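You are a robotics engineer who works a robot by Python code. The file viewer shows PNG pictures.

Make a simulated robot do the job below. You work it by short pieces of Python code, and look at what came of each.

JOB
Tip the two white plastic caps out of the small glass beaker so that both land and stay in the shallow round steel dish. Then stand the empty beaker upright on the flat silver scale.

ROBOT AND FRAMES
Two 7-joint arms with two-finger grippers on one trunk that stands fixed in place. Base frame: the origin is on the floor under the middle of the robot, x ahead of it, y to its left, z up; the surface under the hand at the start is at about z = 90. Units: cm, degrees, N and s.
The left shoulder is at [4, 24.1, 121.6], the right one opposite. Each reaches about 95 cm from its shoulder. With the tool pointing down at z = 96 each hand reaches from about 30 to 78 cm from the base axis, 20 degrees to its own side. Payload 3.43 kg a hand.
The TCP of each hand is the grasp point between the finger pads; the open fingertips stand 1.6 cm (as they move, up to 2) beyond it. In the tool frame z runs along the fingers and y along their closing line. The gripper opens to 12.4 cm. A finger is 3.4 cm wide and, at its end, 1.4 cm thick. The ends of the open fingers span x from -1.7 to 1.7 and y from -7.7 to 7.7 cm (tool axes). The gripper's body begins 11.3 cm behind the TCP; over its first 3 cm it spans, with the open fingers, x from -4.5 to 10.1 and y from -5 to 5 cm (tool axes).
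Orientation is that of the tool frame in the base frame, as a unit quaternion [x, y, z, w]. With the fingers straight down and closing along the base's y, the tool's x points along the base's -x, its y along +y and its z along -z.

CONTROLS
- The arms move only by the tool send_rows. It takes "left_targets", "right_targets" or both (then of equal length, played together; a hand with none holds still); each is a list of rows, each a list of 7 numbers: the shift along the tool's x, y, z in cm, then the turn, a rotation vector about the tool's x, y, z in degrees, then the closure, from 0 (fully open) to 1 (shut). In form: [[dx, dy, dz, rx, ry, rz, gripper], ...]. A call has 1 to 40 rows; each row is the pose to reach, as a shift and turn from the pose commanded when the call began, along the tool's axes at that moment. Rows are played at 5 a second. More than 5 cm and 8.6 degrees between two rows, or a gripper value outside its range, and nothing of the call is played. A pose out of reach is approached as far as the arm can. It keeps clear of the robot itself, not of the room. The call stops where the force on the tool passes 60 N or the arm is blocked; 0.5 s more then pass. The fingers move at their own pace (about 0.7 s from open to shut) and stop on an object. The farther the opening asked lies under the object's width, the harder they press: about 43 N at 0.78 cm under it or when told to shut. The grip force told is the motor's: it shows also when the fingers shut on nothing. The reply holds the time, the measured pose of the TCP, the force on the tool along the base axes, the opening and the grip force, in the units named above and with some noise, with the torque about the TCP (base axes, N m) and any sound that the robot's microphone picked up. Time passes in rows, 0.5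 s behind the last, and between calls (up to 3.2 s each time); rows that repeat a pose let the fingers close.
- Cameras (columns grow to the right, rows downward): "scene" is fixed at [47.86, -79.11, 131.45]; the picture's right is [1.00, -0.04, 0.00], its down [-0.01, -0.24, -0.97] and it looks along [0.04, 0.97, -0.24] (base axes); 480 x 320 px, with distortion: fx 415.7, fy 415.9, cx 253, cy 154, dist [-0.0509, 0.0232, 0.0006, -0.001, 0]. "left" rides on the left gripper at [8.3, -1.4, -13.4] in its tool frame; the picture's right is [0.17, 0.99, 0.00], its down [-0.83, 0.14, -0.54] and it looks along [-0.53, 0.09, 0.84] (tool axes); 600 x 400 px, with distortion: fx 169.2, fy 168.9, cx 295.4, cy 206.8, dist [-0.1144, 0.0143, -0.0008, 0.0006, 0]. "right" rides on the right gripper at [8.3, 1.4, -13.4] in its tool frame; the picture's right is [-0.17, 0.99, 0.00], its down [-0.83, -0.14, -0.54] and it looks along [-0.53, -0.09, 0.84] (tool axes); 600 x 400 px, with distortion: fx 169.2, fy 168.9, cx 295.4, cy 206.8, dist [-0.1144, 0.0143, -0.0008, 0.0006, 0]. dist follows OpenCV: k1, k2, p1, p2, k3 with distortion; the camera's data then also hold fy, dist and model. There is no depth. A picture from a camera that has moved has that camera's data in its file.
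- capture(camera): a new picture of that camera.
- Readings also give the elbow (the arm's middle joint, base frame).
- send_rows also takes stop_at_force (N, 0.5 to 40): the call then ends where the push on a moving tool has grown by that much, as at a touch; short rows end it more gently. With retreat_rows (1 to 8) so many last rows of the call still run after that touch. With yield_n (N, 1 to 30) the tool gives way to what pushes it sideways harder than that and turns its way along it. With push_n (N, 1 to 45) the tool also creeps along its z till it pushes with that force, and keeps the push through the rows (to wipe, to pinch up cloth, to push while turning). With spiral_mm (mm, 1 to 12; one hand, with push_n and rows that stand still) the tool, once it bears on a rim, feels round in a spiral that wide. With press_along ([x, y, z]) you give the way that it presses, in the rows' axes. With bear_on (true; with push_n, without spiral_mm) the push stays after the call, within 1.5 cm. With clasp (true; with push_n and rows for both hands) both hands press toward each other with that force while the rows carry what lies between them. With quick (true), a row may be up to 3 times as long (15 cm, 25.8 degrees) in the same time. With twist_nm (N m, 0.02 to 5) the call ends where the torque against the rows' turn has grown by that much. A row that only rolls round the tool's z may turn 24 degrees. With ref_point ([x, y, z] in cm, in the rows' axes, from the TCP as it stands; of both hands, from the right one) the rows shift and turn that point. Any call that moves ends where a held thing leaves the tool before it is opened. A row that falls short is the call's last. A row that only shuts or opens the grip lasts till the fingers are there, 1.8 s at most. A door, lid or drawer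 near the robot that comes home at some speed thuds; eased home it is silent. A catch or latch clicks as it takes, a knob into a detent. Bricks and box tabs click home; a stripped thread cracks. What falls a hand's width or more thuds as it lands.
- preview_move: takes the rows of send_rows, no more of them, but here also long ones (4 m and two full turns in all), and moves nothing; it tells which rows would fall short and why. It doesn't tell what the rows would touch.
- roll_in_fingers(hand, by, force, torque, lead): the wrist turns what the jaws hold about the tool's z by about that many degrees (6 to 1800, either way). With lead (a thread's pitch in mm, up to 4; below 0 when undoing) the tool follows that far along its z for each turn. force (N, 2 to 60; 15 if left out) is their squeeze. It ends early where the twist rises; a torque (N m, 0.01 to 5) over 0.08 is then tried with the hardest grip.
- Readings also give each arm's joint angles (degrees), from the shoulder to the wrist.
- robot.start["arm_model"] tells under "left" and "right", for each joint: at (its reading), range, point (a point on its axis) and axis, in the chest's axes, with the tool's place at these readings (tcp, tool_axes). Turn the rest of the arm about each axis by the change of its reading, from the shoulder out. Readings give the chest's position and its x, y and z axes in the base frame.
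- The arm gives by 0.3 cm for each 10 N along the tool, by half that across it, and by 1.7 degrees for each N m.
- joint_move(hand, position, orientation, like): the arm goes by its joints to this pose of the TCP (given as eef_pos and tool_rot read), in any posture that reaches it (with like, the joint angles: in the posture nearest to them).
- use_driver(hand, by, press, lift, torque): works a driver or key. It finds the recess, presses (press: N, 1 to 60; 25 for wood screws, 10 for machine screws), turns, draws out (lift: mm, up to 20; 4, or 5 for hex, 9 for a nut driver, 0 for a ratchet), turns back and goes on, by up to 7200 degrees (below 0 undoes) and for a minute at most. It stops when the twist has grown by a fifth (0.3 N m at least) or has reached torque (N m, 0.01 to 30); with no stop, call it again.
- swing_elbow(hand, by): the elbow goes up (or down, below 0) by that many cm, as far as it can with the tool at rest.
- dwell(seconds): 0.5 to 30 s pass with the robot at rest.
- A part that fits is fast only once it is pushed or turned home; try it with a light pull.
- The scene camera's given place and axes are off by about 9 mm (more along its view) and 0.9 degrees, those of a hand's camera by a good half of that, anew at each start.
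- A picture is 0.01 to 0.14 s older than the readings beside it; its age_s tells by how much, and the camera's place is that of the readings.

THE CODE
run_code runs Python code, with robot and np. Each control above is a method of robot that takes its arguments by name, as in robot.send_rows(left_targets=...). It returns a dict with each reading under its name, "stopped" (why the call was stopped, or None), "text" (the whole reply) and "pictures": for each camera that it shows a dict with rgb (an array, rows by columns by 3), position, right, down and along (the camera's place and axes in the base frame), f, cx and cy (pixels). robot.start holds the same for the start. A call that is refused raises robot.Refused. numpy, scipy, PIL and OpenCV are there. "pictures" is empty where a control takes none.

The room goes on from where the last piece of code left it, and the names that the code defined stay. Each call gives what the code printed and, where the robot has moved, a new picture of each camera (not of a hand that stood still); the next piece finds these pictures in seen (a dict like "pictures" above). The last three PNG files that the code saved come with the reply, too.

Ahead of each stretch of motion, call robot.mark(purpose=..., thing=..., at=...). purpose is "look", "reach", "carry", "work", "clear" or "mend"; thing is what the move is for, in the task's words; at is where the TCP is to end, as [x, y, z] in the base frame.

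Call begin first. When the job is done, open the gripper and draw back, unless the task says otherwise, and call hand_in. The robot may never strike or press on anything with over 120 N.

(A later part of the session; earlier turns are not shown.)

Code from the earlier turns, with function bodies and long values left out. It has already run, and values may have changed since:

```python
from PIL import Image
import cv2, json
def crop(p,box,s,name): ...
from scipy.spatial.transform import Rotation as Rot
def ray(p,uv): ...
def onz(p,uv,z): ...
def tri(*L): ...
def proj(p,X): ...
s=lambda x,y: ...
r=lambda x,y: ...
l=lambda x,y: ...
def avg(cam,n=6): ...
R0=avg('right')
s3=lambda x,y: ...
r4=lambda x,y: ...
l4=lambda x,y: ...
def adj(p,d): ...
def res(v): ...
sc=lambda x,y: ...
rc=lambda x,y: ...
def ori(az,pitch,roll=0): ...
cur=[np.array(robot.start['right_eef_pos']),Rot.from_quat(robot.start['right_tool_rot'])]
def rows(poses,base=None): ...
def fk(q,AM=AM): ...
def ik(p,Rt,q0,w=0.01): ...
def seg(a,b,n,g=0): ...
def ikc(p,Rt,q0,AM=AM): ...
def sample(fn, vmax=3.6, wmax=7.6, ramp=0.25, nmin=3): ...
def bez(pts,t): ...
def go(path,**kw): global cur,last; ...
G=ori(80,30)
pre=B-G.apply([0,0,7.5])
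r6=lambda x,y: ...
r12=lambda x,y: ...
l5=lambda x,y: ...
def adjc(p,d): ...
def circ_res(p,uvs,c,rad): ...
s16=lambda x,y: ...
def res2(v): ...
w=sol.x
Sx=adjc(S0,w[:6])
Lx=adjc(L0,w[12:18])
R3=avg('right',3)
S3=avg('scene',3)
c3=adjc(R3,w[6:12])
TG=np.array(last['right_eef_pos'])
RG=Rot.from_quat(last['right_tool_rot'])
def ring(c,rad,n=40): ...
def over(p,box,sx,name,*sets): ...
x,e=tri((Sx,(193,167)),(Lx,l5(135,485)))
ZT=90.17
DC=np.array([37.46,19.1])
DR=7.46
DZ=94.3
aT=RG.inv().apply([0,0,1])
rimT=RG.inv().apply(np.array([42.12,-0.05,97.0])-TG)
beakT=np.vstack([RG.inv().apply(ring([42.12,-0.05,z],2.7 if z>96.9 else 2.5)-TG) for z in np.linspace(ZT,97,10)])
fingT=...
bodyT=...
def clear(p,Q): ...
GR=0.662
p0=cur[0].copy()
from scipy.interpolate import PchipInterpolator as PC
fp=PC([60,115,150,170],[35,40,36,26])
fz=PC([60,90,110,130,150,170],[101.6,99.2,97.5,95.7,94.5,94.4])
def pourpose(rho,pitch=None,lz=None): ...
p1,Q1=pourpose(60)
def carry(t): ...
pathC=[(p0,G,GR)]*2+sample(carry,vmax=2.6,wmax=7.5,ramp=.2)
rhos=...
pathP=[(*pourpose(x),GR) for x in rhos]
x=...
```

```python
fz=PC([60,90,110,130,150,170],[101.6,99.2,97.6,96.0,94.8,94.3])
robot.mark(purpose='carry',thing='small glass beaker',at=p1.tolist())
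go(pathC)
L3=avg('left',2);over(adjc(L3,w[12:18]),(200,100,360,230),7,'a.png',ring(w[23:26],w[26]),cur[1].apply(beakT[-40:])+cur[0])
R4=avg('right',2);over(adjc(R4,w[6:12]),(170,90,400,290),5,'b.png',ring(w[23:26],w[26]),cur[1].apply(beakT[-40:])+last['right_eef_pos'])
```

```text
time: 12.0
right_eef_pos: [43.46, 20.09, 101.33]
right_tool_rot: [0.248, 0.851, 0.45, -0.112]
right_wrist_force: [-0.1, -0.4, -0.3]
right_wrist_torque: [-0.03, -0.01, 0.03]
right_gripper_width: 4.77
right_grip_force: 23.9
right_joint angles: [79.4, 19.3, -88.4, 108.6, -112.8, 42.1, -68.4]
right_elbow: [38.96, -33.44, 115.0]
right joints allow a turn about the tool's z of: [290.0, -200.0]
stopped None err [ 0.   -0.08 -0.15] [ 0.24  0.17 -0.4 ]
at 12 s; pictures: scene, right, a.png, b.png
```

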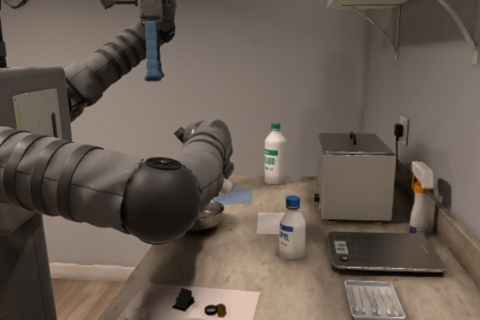

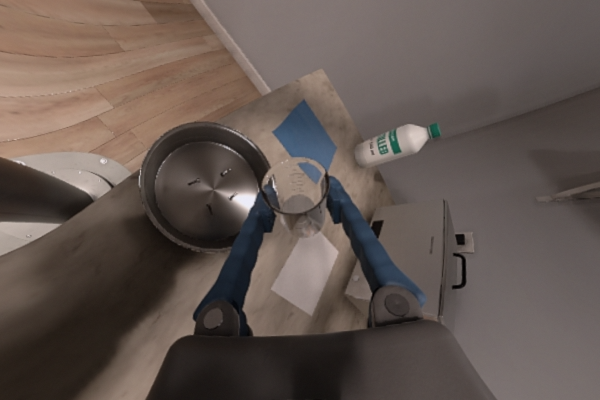

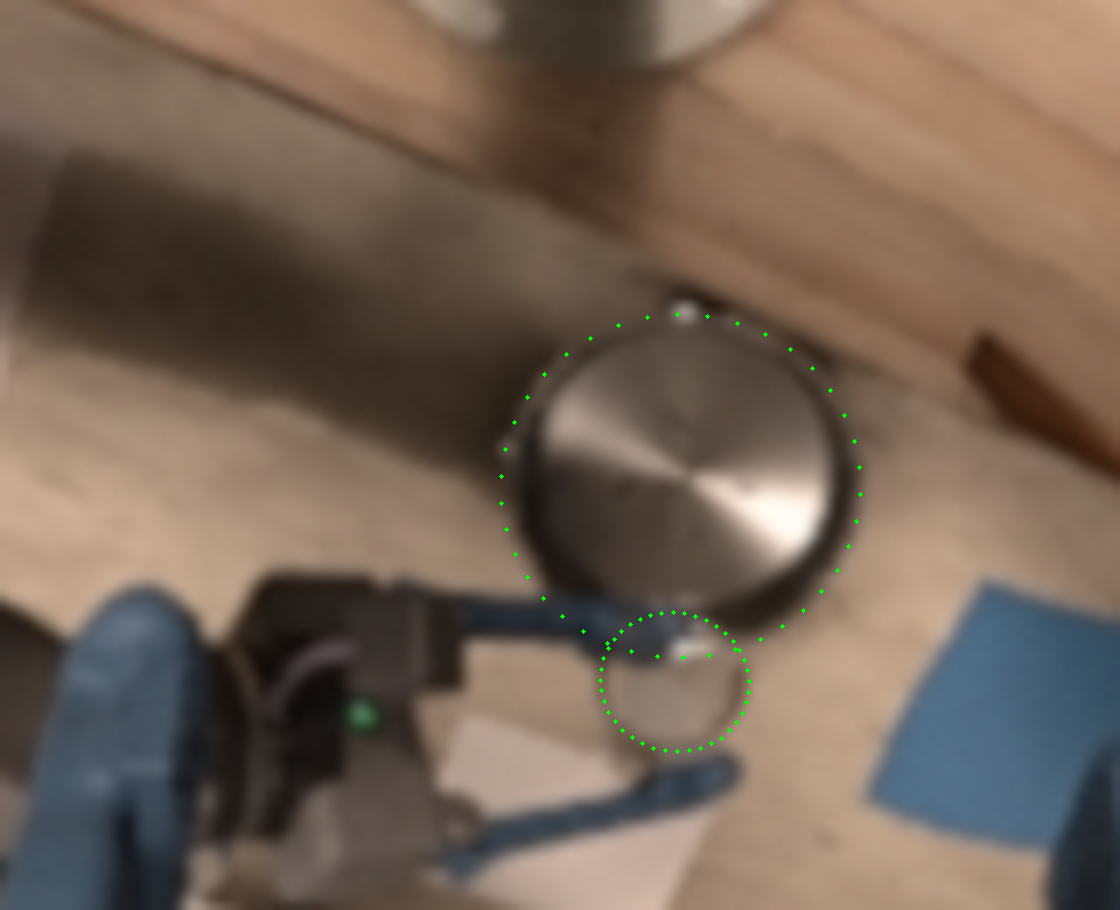

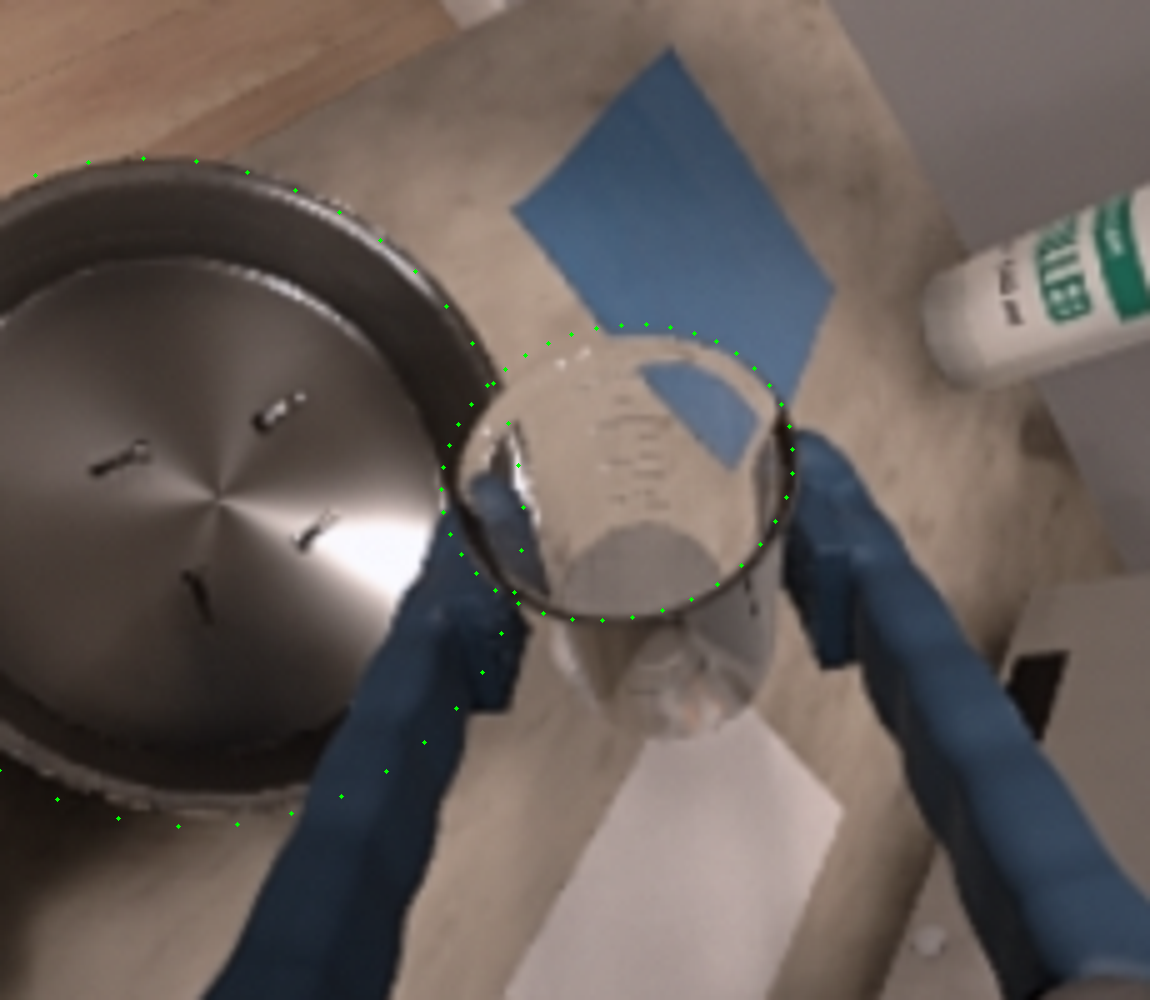

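```python
DC=np.array([37.5,19.25])
pathP=[(*pourpose(x),GR) for x in rhos]
robot.mark(purpose='work',thing='two white plastic caps into the shallow round steel dish',at=pathP[-1][0].tolist())
go(pathP)
L3=avg('left',2);crop(L3,(240,120,350,220),9,'a.png')
R4=avg('right',2);crop(R4,(170,60,420,270),5,'b.png')
```

```text
time: 17.5
right_eef_pos: [38.18, 22.38, 98.34]
right_tool_rot: [-0.531, 0.659, 0.401, 0.35]
right_wrist_force: [-0.3, 0.7, -0.5]
right_wrist_torque: [0.01, 0.0, 0.01]
right_gripper_width: 4.77
right_grip_force: 23.3
right_joint angles: [83.4, 17.4, -104.4, 114.4, -143.8, 19.9, -135.2]
right_elbow: [39.44, -32.3, 116.55]
right joints allow a turn about the tool's z of: [290.0, -60.0]
stopped None err [-0.02  0.05 -0.05] [ 0.33  0.01 -0.26]
at 18 s; pictures: scene, right, a.png, b.png
```

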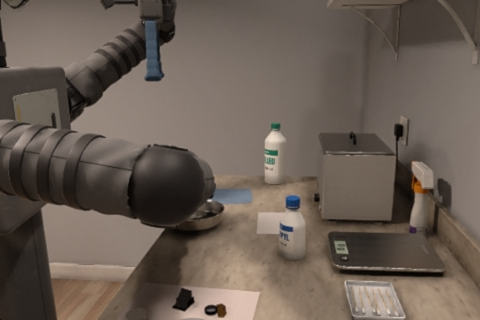

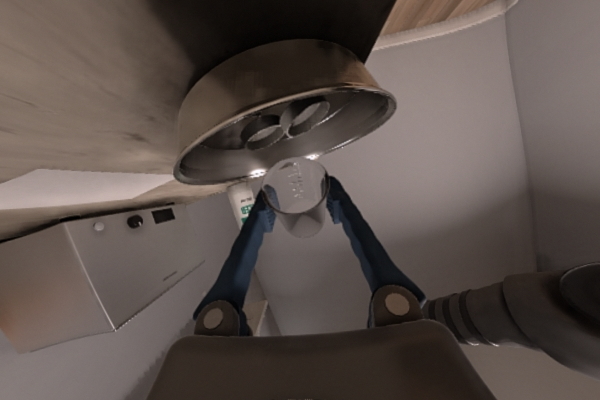

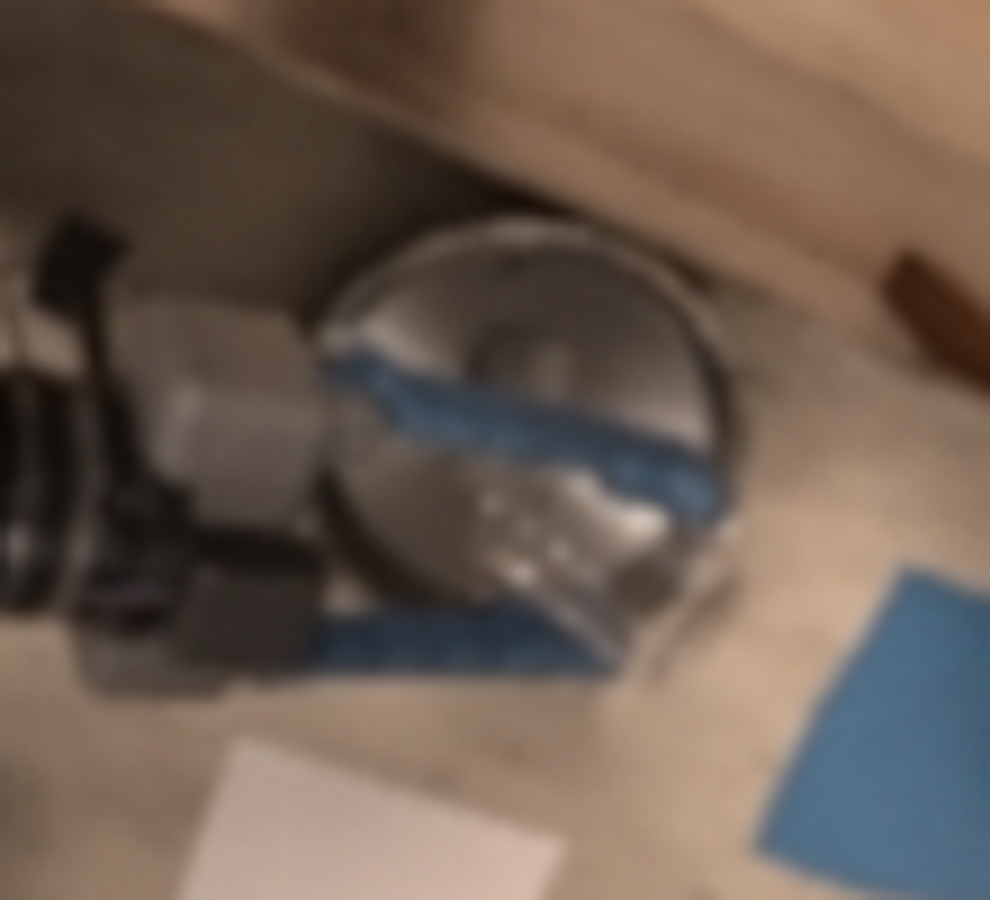

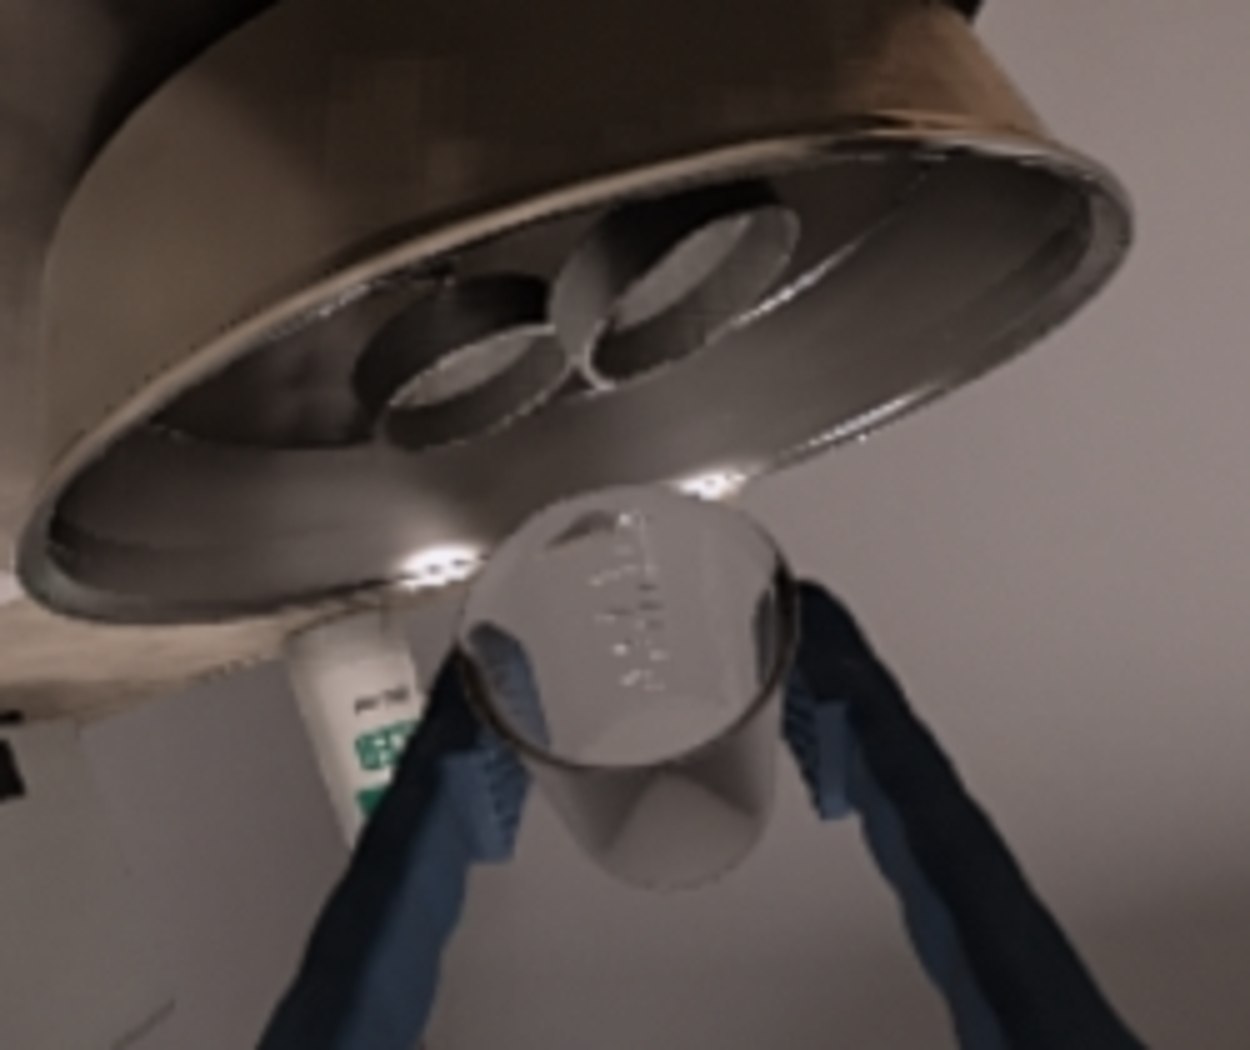

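```python
Rx=adjc(R0,w[6:12])
cs=np.array([tri((Sx,sc(*a)),(Rx,rc(*b)))[0] for a,b in [((108,190),(682,230)),((680,205),(592,508)),((820,420),(310,497)),((138,402),(360,210))]]);print(cs,cs.mean(0))
SC=cs.mean(0);H=np.array([SC[0],SC[1],SC[2]+(TG[2]-ZT)+1.6]);p0=cur[0].copy()
def back(t):
    u=np.clip(t/.82,0,1)
    return bez([p0,p0+[1,0,12],[62,12,114],H+[0,0,17],H],t),ori(88-26*min(1,t/.9),26+4*min(1,3*u),-170*(1-u)),GR
pathB=sample(back,vmax=3.2,wmax=8.0,ramp=.15)
allT=np.vstack([beakT,fingT,bodyT,[[7*np.cos(a),7*np.sin(a),z] for a in np.linspace(0,6.28,12) for z in(-20,-25,-30)]])
def dcyl(X,c,rad,top): return np.hypot(np.maximum(0,np.linalg.norm(X[:,:2]-c,axis=1)-rad),np.maximum(0,X[:,2]-top)).min()
out=[]
for p,Q,g in pathB:
    X=Q.apply(allT)+p
    out.append([*p,clear(p,Q).min(),dcyl(X,[59.5,.5],2.7,103.2),dcyl(X,[89,9],5,108),np.linalg.norm(np.maximum(0,np.c_[69-X[:,0],16-X[:,1],X[:,2]-109]),axis=1).min(),np.linalg.norm(np.maximum(0,np.c_[X[:,0]-33,8-X[:,1],126-X[:,2]]),axis=1).min()])
out=np.array(out);print(len(pathB));print(out)
pv=robot.preview_move(right_targets=rows(pathB))['text'];print(pv)
if out[:,3].min()>1.5 and out[:,4:].min()>3.5 and 'every row is in reach' in pv:
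    robot.mark(purpose='carry',thing='empty beaker onto the flat silver scale',at=(H-[0,0,1.6]).tolist())
    go(pathB)
    S4=avg('scene',3);crop(S4,(310,170,470,300),7,'a.png')
    R5=avg('right',2);crop(R5,(150,70,450,300),4,'b.png')
```

```text
[[ 68.81   8.3   91.87]
 [ 90.36   5.68  91.7 ]
 [ 87.54 -10.93  92.06]
 [ 66.44  -7.72  91.81]] [78.29 -1.17 91.86]
31
[[ 38.22  22.33  98.57   2.01  13.24  39.74  24.99  11.99]
 [ 38.29  22.31  99.11   2.34  13.36  39.81  24.85  11.54]
 [ 38.49  22.25  99.98   2.89  13.53  39.56  24.59  10.92]
 [ 38.91  22.1  101.14   3.65  13.69  39.04  24.15   9.58]
 [ 39.67  21.79 102.52   4.56  13.81  38.23  23.52   8.44]
 [ 40.71  21.34 103.84   5.43  13.87  37.28  22.82   8.16]
 [ 41.98  20.76 105.05   6.25  13.68  36.27  22.13   7.36]
 [ 43.43  20.07 106.15   7.08  12.8   35.22  21.34   7.21]
 [ 45.05  19.27 107.13   7.98  11.68  34.17  19.7    7.52]
 [ 46.82  18.38 108.01   9.01  10.63  33.15  17.97   8.07]
 [ 48.7   17.4  108.78  10.17   9.62  31.92  16.15   9.14]
 [ 50.67  16.35 109.45  11.48   8.8   29.83  14.28   7.97]
 [ 52.72  15.24 110.    12.91   8.21  27.69  12.45   8.03]
 [ 54.8   14.07 110.44  14.44   7.8   25.52  10.59   9.43]
 [ 56.92  12.86 110.77  15.72   6.96  23.31   8.64  11.77]
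 [ 59.03  11.63 110.98  15.89   6.27  21.08   6.86  13.9 ]
 [ 61.12  10.38 111.07  15.99   5.78  18.87   5.65  16.2 ]
 [ 63.18   9.13 111.03  16.04   5.49  16.76   5.39  18.85]
 [ 65.17   7.88 110.86  16.02   5.35  14.52   6.05  21.73]
 [ 67.08   6.66 110.55  15.92   5.41  12.41   7.07  24.74]
 [ 68.9    5.48 110.1   15.73   5.66  10.64   8.09  27.8 ]
 [ 70.61   4.35 109.5   15.21   6.03   9.31   8.69  30.18]
 [ 72.18   3.28 108.74  14.58   6.55   8.28   9.21  32.01]
 [ 73.6    2.29 107.81  13.83   7.09   7.13   9.9   33.65]
 [ 74.87   1.39 106.7   12.96   7.63   6.57  10.55  35.14]
 [ 76.33   0.33 104.84  11.21   8.17   6.33  11.48  36.97]
 [ 77.53  -0.58 102.23   8.6    8.63   6.35  12.32  38.61]
 [ 78.07  -0.99  99.95   6.32   9.09   6.4   12.74  39.84]
 [ 78.25  -1.13  98.27   4.64   9.19   6.43  12.88  40.56]
 [ 78.29  -1.17  97.25   3.62   9.17   6.43  12.91  40.94]
 [ 78.29  -1.17  96.91   3.28   9.14   6.43  12.92  41.06]]
right hand would fall short: row 26 (row 26: joint 7 at its end (1 is at the shoulder); short by 2.0 cm and 264.0 degrees; another posture of the arm reaches the last pose)
at 18 s; pictures: scene
```

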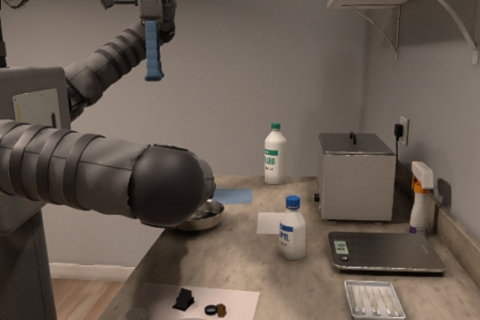

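```python
def rows(poses,base=None):
    p0,r0=base or cur;o=[];prev=np.zeros(3)
    for p,q,g in poses:
        rv=(r0.inv()*q).as_rotvec(degrees=True);n=np.linalg.norm(rv)
        if n>1:
            alt=rv*(n-360)/n
            if np.linalg.norm(alt-prev)<np.linalg.norm(rv-prev):rv=alt
        prev=rv;o.append([*map(float,r0.inv().apply(np.array(p)-p0)),*map(float,rv),float(g)])
    return o
rr=np.array(rows(pathB));print(np.linalg.norm(rr[:,3:6],axis=1),np.linalg.norm(np.diff(rr[:,3:6],axis=0),axis=1).max())
pv=robot.preview_move(right_targets=rows(pathB))['text'];print(pv)
if 'every row is in reach' in pv:
    robot.mark(purpose='carry',thing='empty beaker onto the flat silver scale',at=(H-[0,0,1.6]).tolist())
    go(pathB)
    S4=avg('scene',3);crop(S4,(310,170,470,300),7,'a.png')
    R5=avg('right',2);crop(R5,(150,70,450,300),4,'b.png')
    L3=avg('left',2);crop(L3,(260,130,340,210),9,'c.png')
```

```text
[  0.85   3.4    7.66  13.61  21.16  29.07  36.98  44.89  52.79  60.68  68.54  76.39  84.24  92.08  99.92 107.76 115.58 123.4  131.21 139.02 146.81 154.58
 162.35 170.1  177.83 181.69 182.33 182.33 182.33 182.33 182.33] 8.144801052407857
every row is in reach
time: 24.1
right_eef_pos: [78.3, -1.2, 96.92]
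right_tool_rot: [0.743, 0.445, 0.429, -0.254]
right_wrist_force: [0.0, 0.5, 0.1]
right_wrist_torque: [0.05, -0.01, -0.01]
right_gripper_width: 4.77
right_grip_force: 23.8
right_joint angles: [70.0, 19.7, -68.2, 52.6, -84.2, 49.8, -65.0]
right_elbow: [37.44, -33.68, 110.54]
right joints allow a turn about the tool's z of: [240.0, -100.0]
stopped None err [ 0.01 -0.03  0.01] [-0.25 -0.15 -0.31]
at 24 s; pictures: scene, right, a.png, b.png, c.png
```

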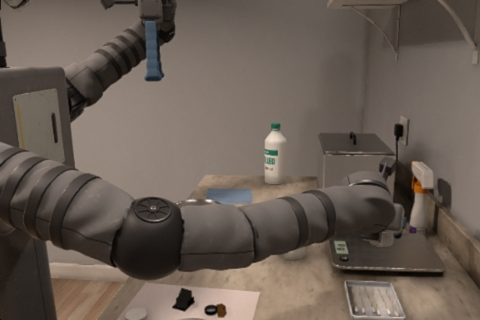

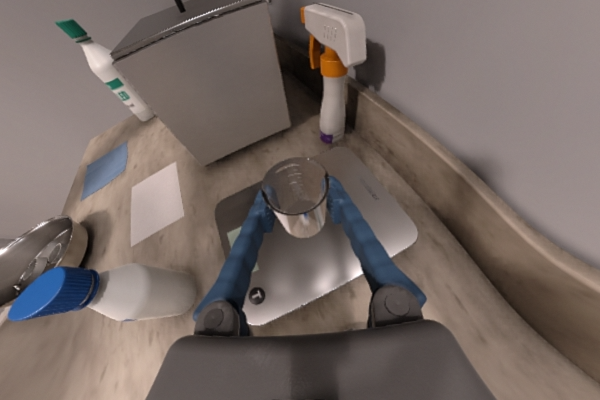

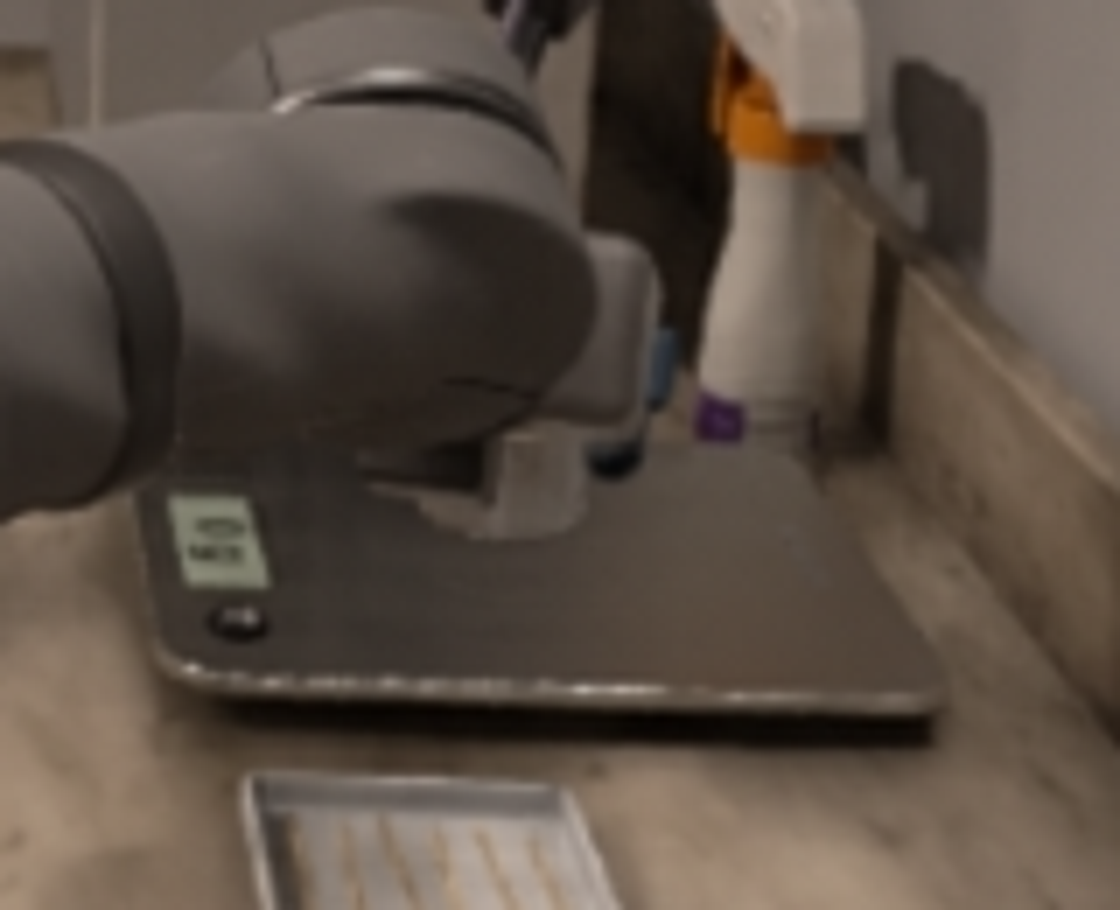

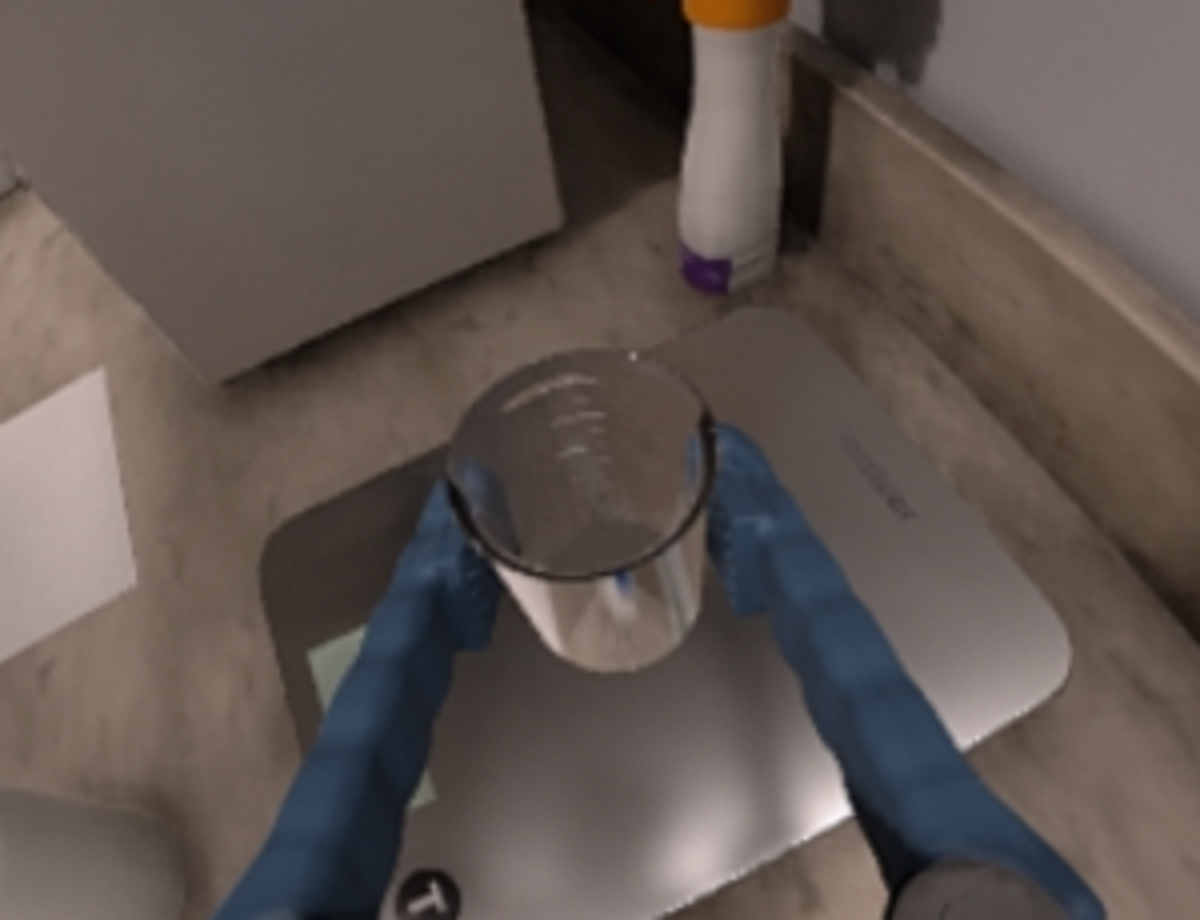

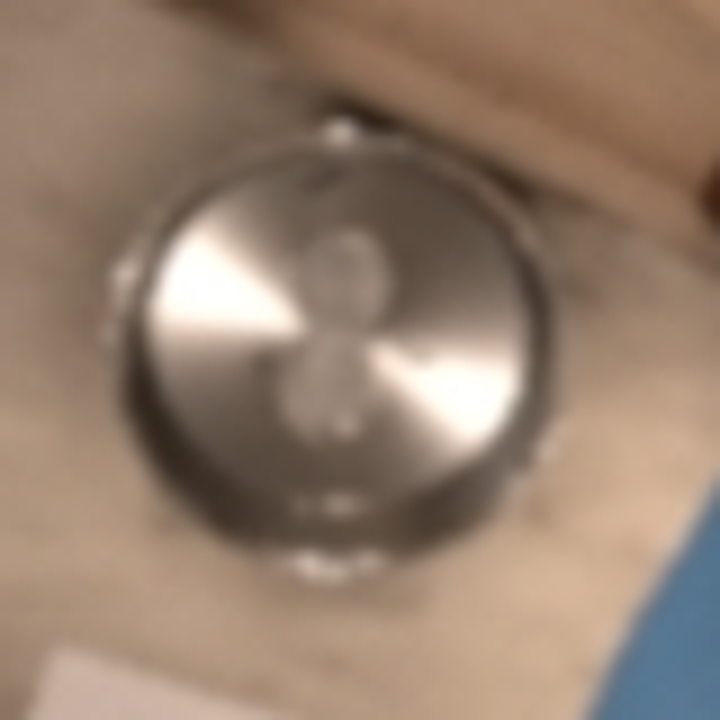

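```python
QS=cur[1];p0=cur[0].copy()
dz=np.cumsum([.3,.35,.3,.2]+[.12]*10)
robot.mark(purpose='carry',thing='empty beaker onto the flat silver scale',at=(H-[0,0,1.6]).tolist())
go([(p0-[0,0,d],QS,GR) for d in dz],stop_at_force=2.5)
S4=avg('scene',3);crop(S4,(310,190,470,290),7,'a.png')
```

```text
time: 26.4
right_eef_pos: [78.21, -1.28, 95.68]
right_tool_rot: [0.743, 0.444, 0.43, -0.255]
right_wrist_force: [-0.1, 0.0, 1.0]
right_wrist_torque: [0.02, 0.04, 0.01]
right_gripper_width: 4.77
right_grip_force: 23.3
right_joint angles: [68.8, 19.0, -67.7, 51.4, -83.5, 49.5, -66.9]
right_elbow: [37.64, -33.27, 109.74]
right joints allow a turn about the tool's z of: [240.0, -100.0]
stopped in row 9 (right hand): the force on the tool changed by as much as was asked; the commanded pose now lies on the row's line, as far along as the tool got
stopped stopped in row 9 (right hand): the force on the tool changed by as much as was asked; the commanded pose now lies on the row's line, as far along as the tool got err [-0.08 -0.11  1.12] [-0.06 -0.16 -0.37]
at 26 s; pictures: scene, right, a.png
```

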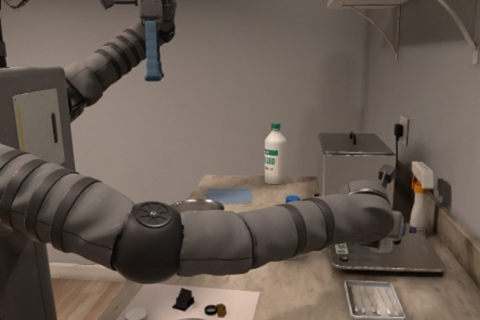

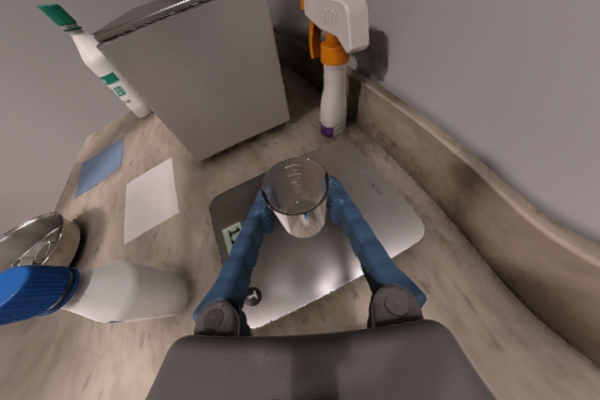

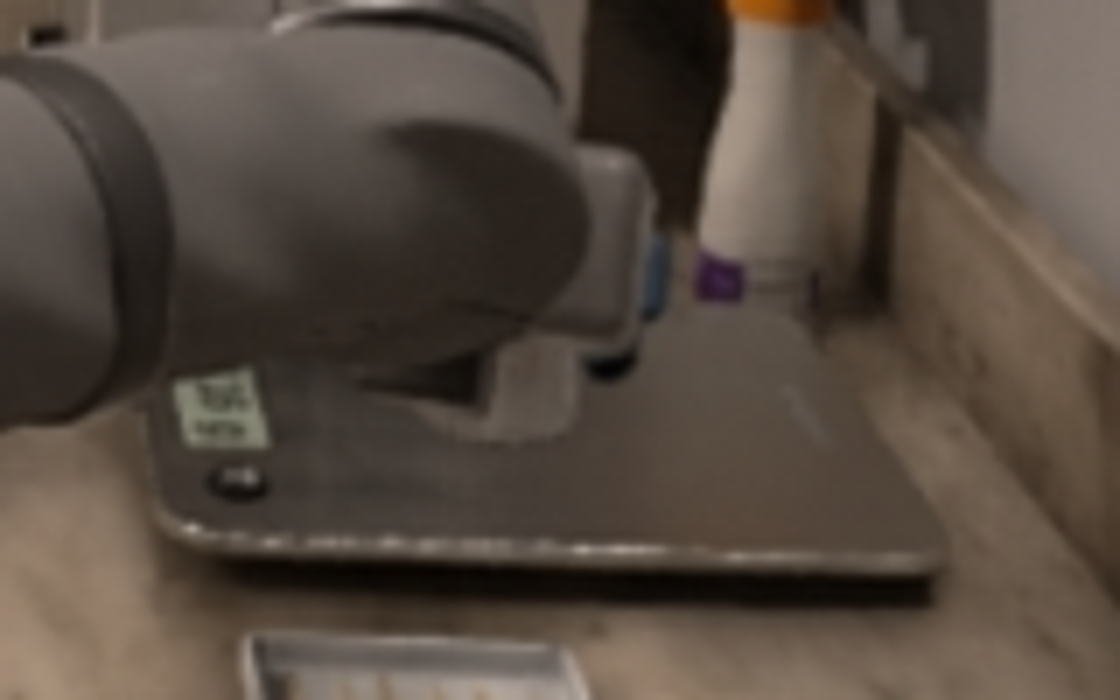

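```python
QS=cur[1];p0=cur[0].copy();e=p0-QS.apply([0,0,11])+[0,0,8]
path=[(p0,QS,g) for g in (.58,.48,.36,.25)]+sample(lambda t:(bez([p0,p0-QS.apply([0,0,7]),e],t),QS,max(0,.25-.5*t)),vmax=3,ramp=.3)
robot.mark(purpose='clear',thing='empty beaker',at=e.tolist())
go(path)
S4=avg('scene',3);crop(S4,(140,150,470,320),4,'a.png')
R5=avg('right',3);crop(R5,(0,60,450,330),3,'b.png')
L3=avg('left',3);crop(L3,(40,80,430,330),4,'c.png')
```

```text
time: 30.8
right_eef_pos: [73.52, -9.84, 109.06]
right_tool_rot: [0.744, 0.444, 0.43, -0.255]
right_wrist_force: [-0.6, 0.4, 0.1]
right_wrist_torque: [0.03, 0.01, 0.0]
right_gripper_width: 12.21
right_grip_force: 0.0
right_joint angles: [77.3, 37.4, -68.1, 74.1, -86.0, 56.8, -53.3]
right_elbow: [34.45, -44.1, 115.96]
right joints allow a turn about the tool's z of: [230.0, -110.0]
stopped None err [-0.15 -0.18 -0.12] [-0.03  0.05 -0.05]
at 31 s; pictures: scene, right, a.png, b.png, c.png
```

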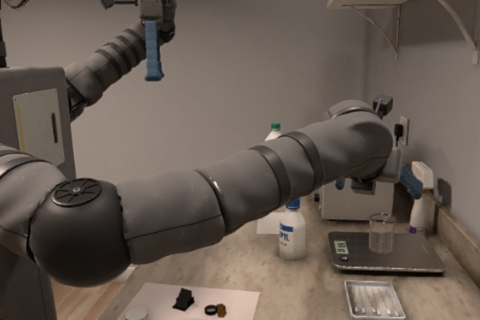

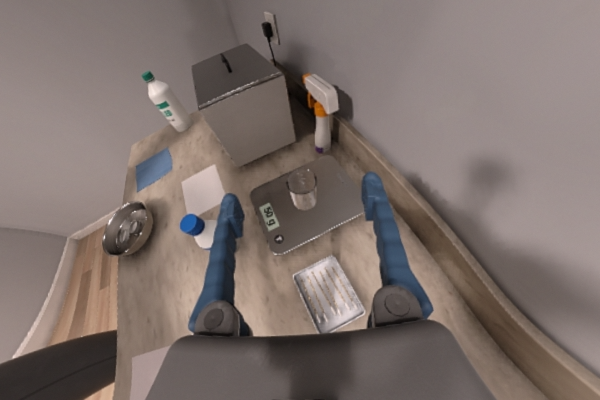

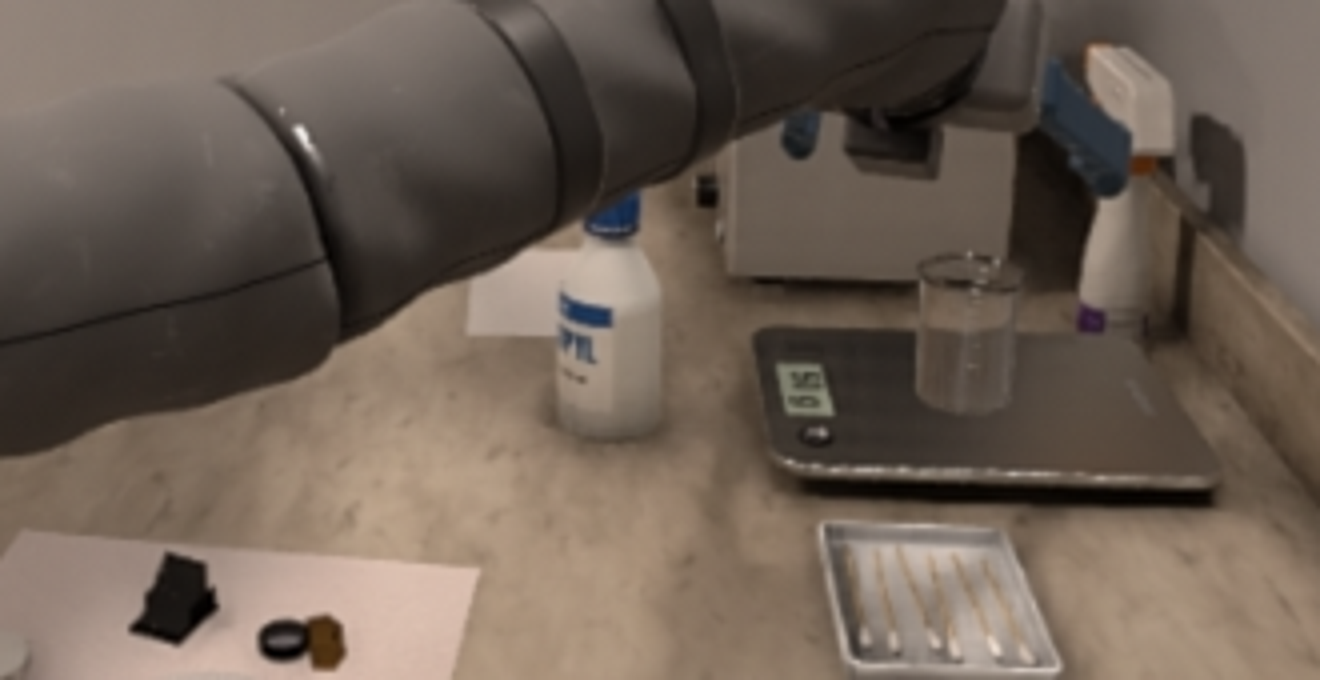

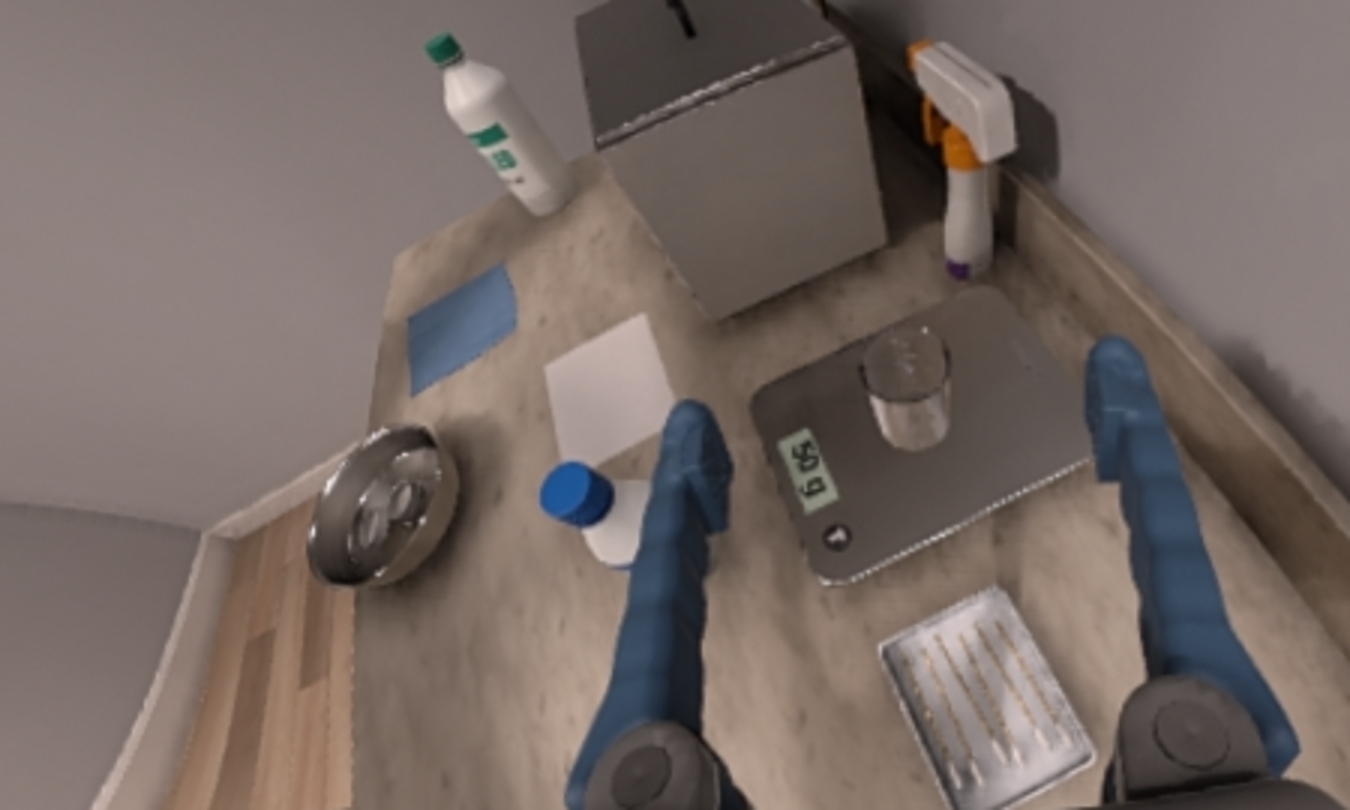

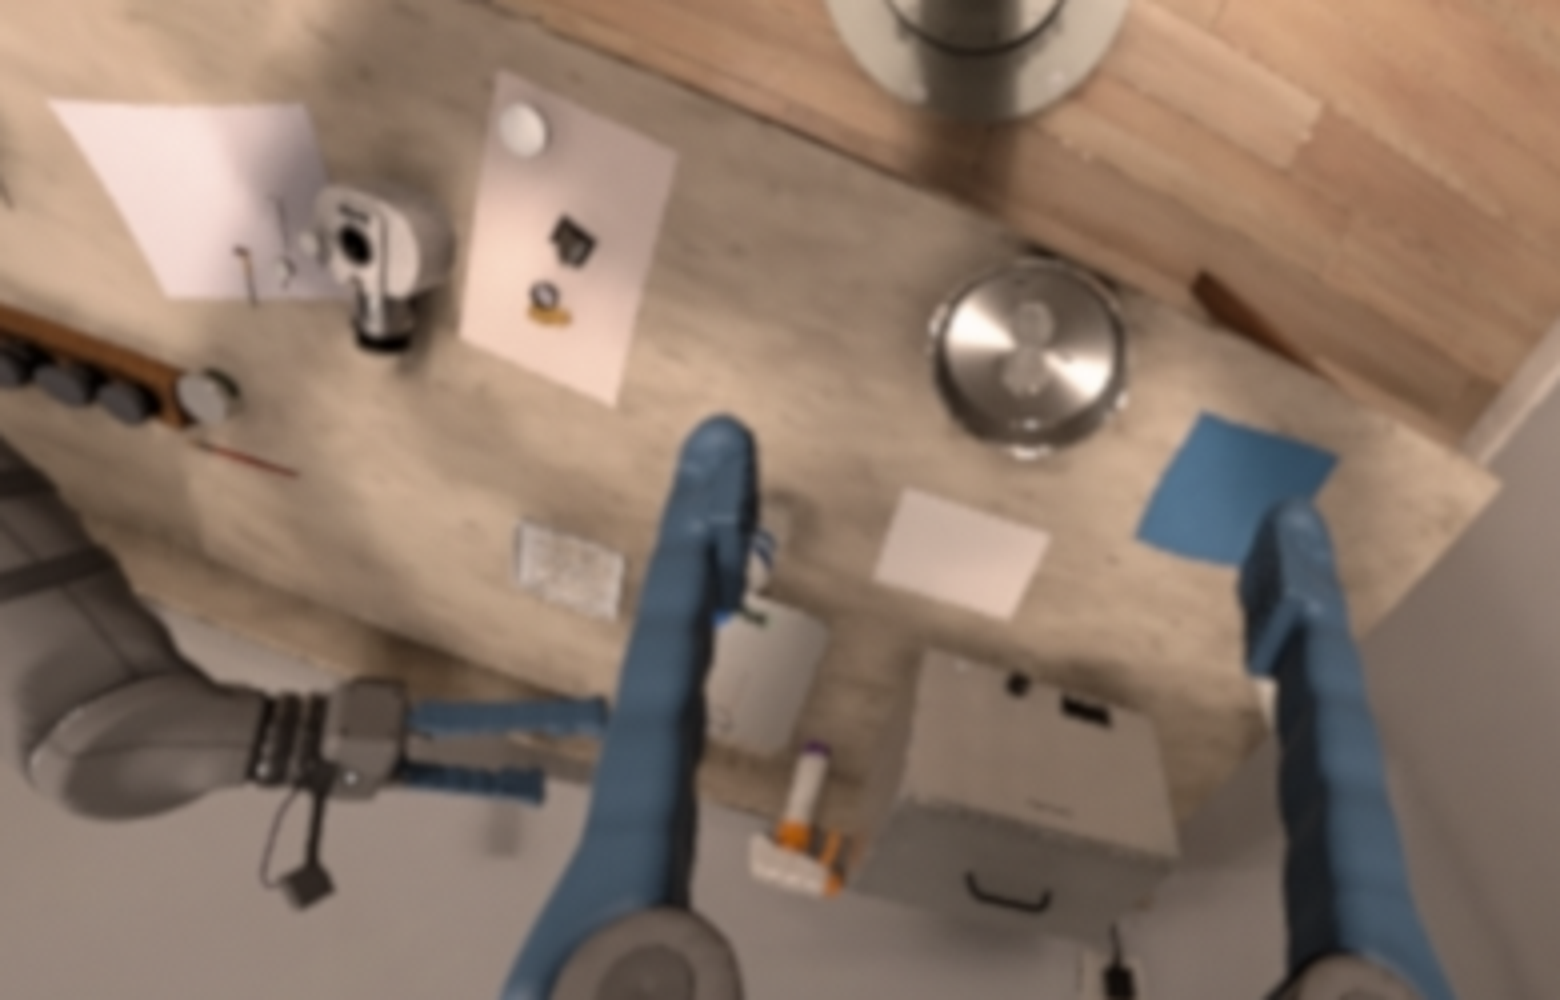

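Request:
hand_in()

```text
Handed in.
```

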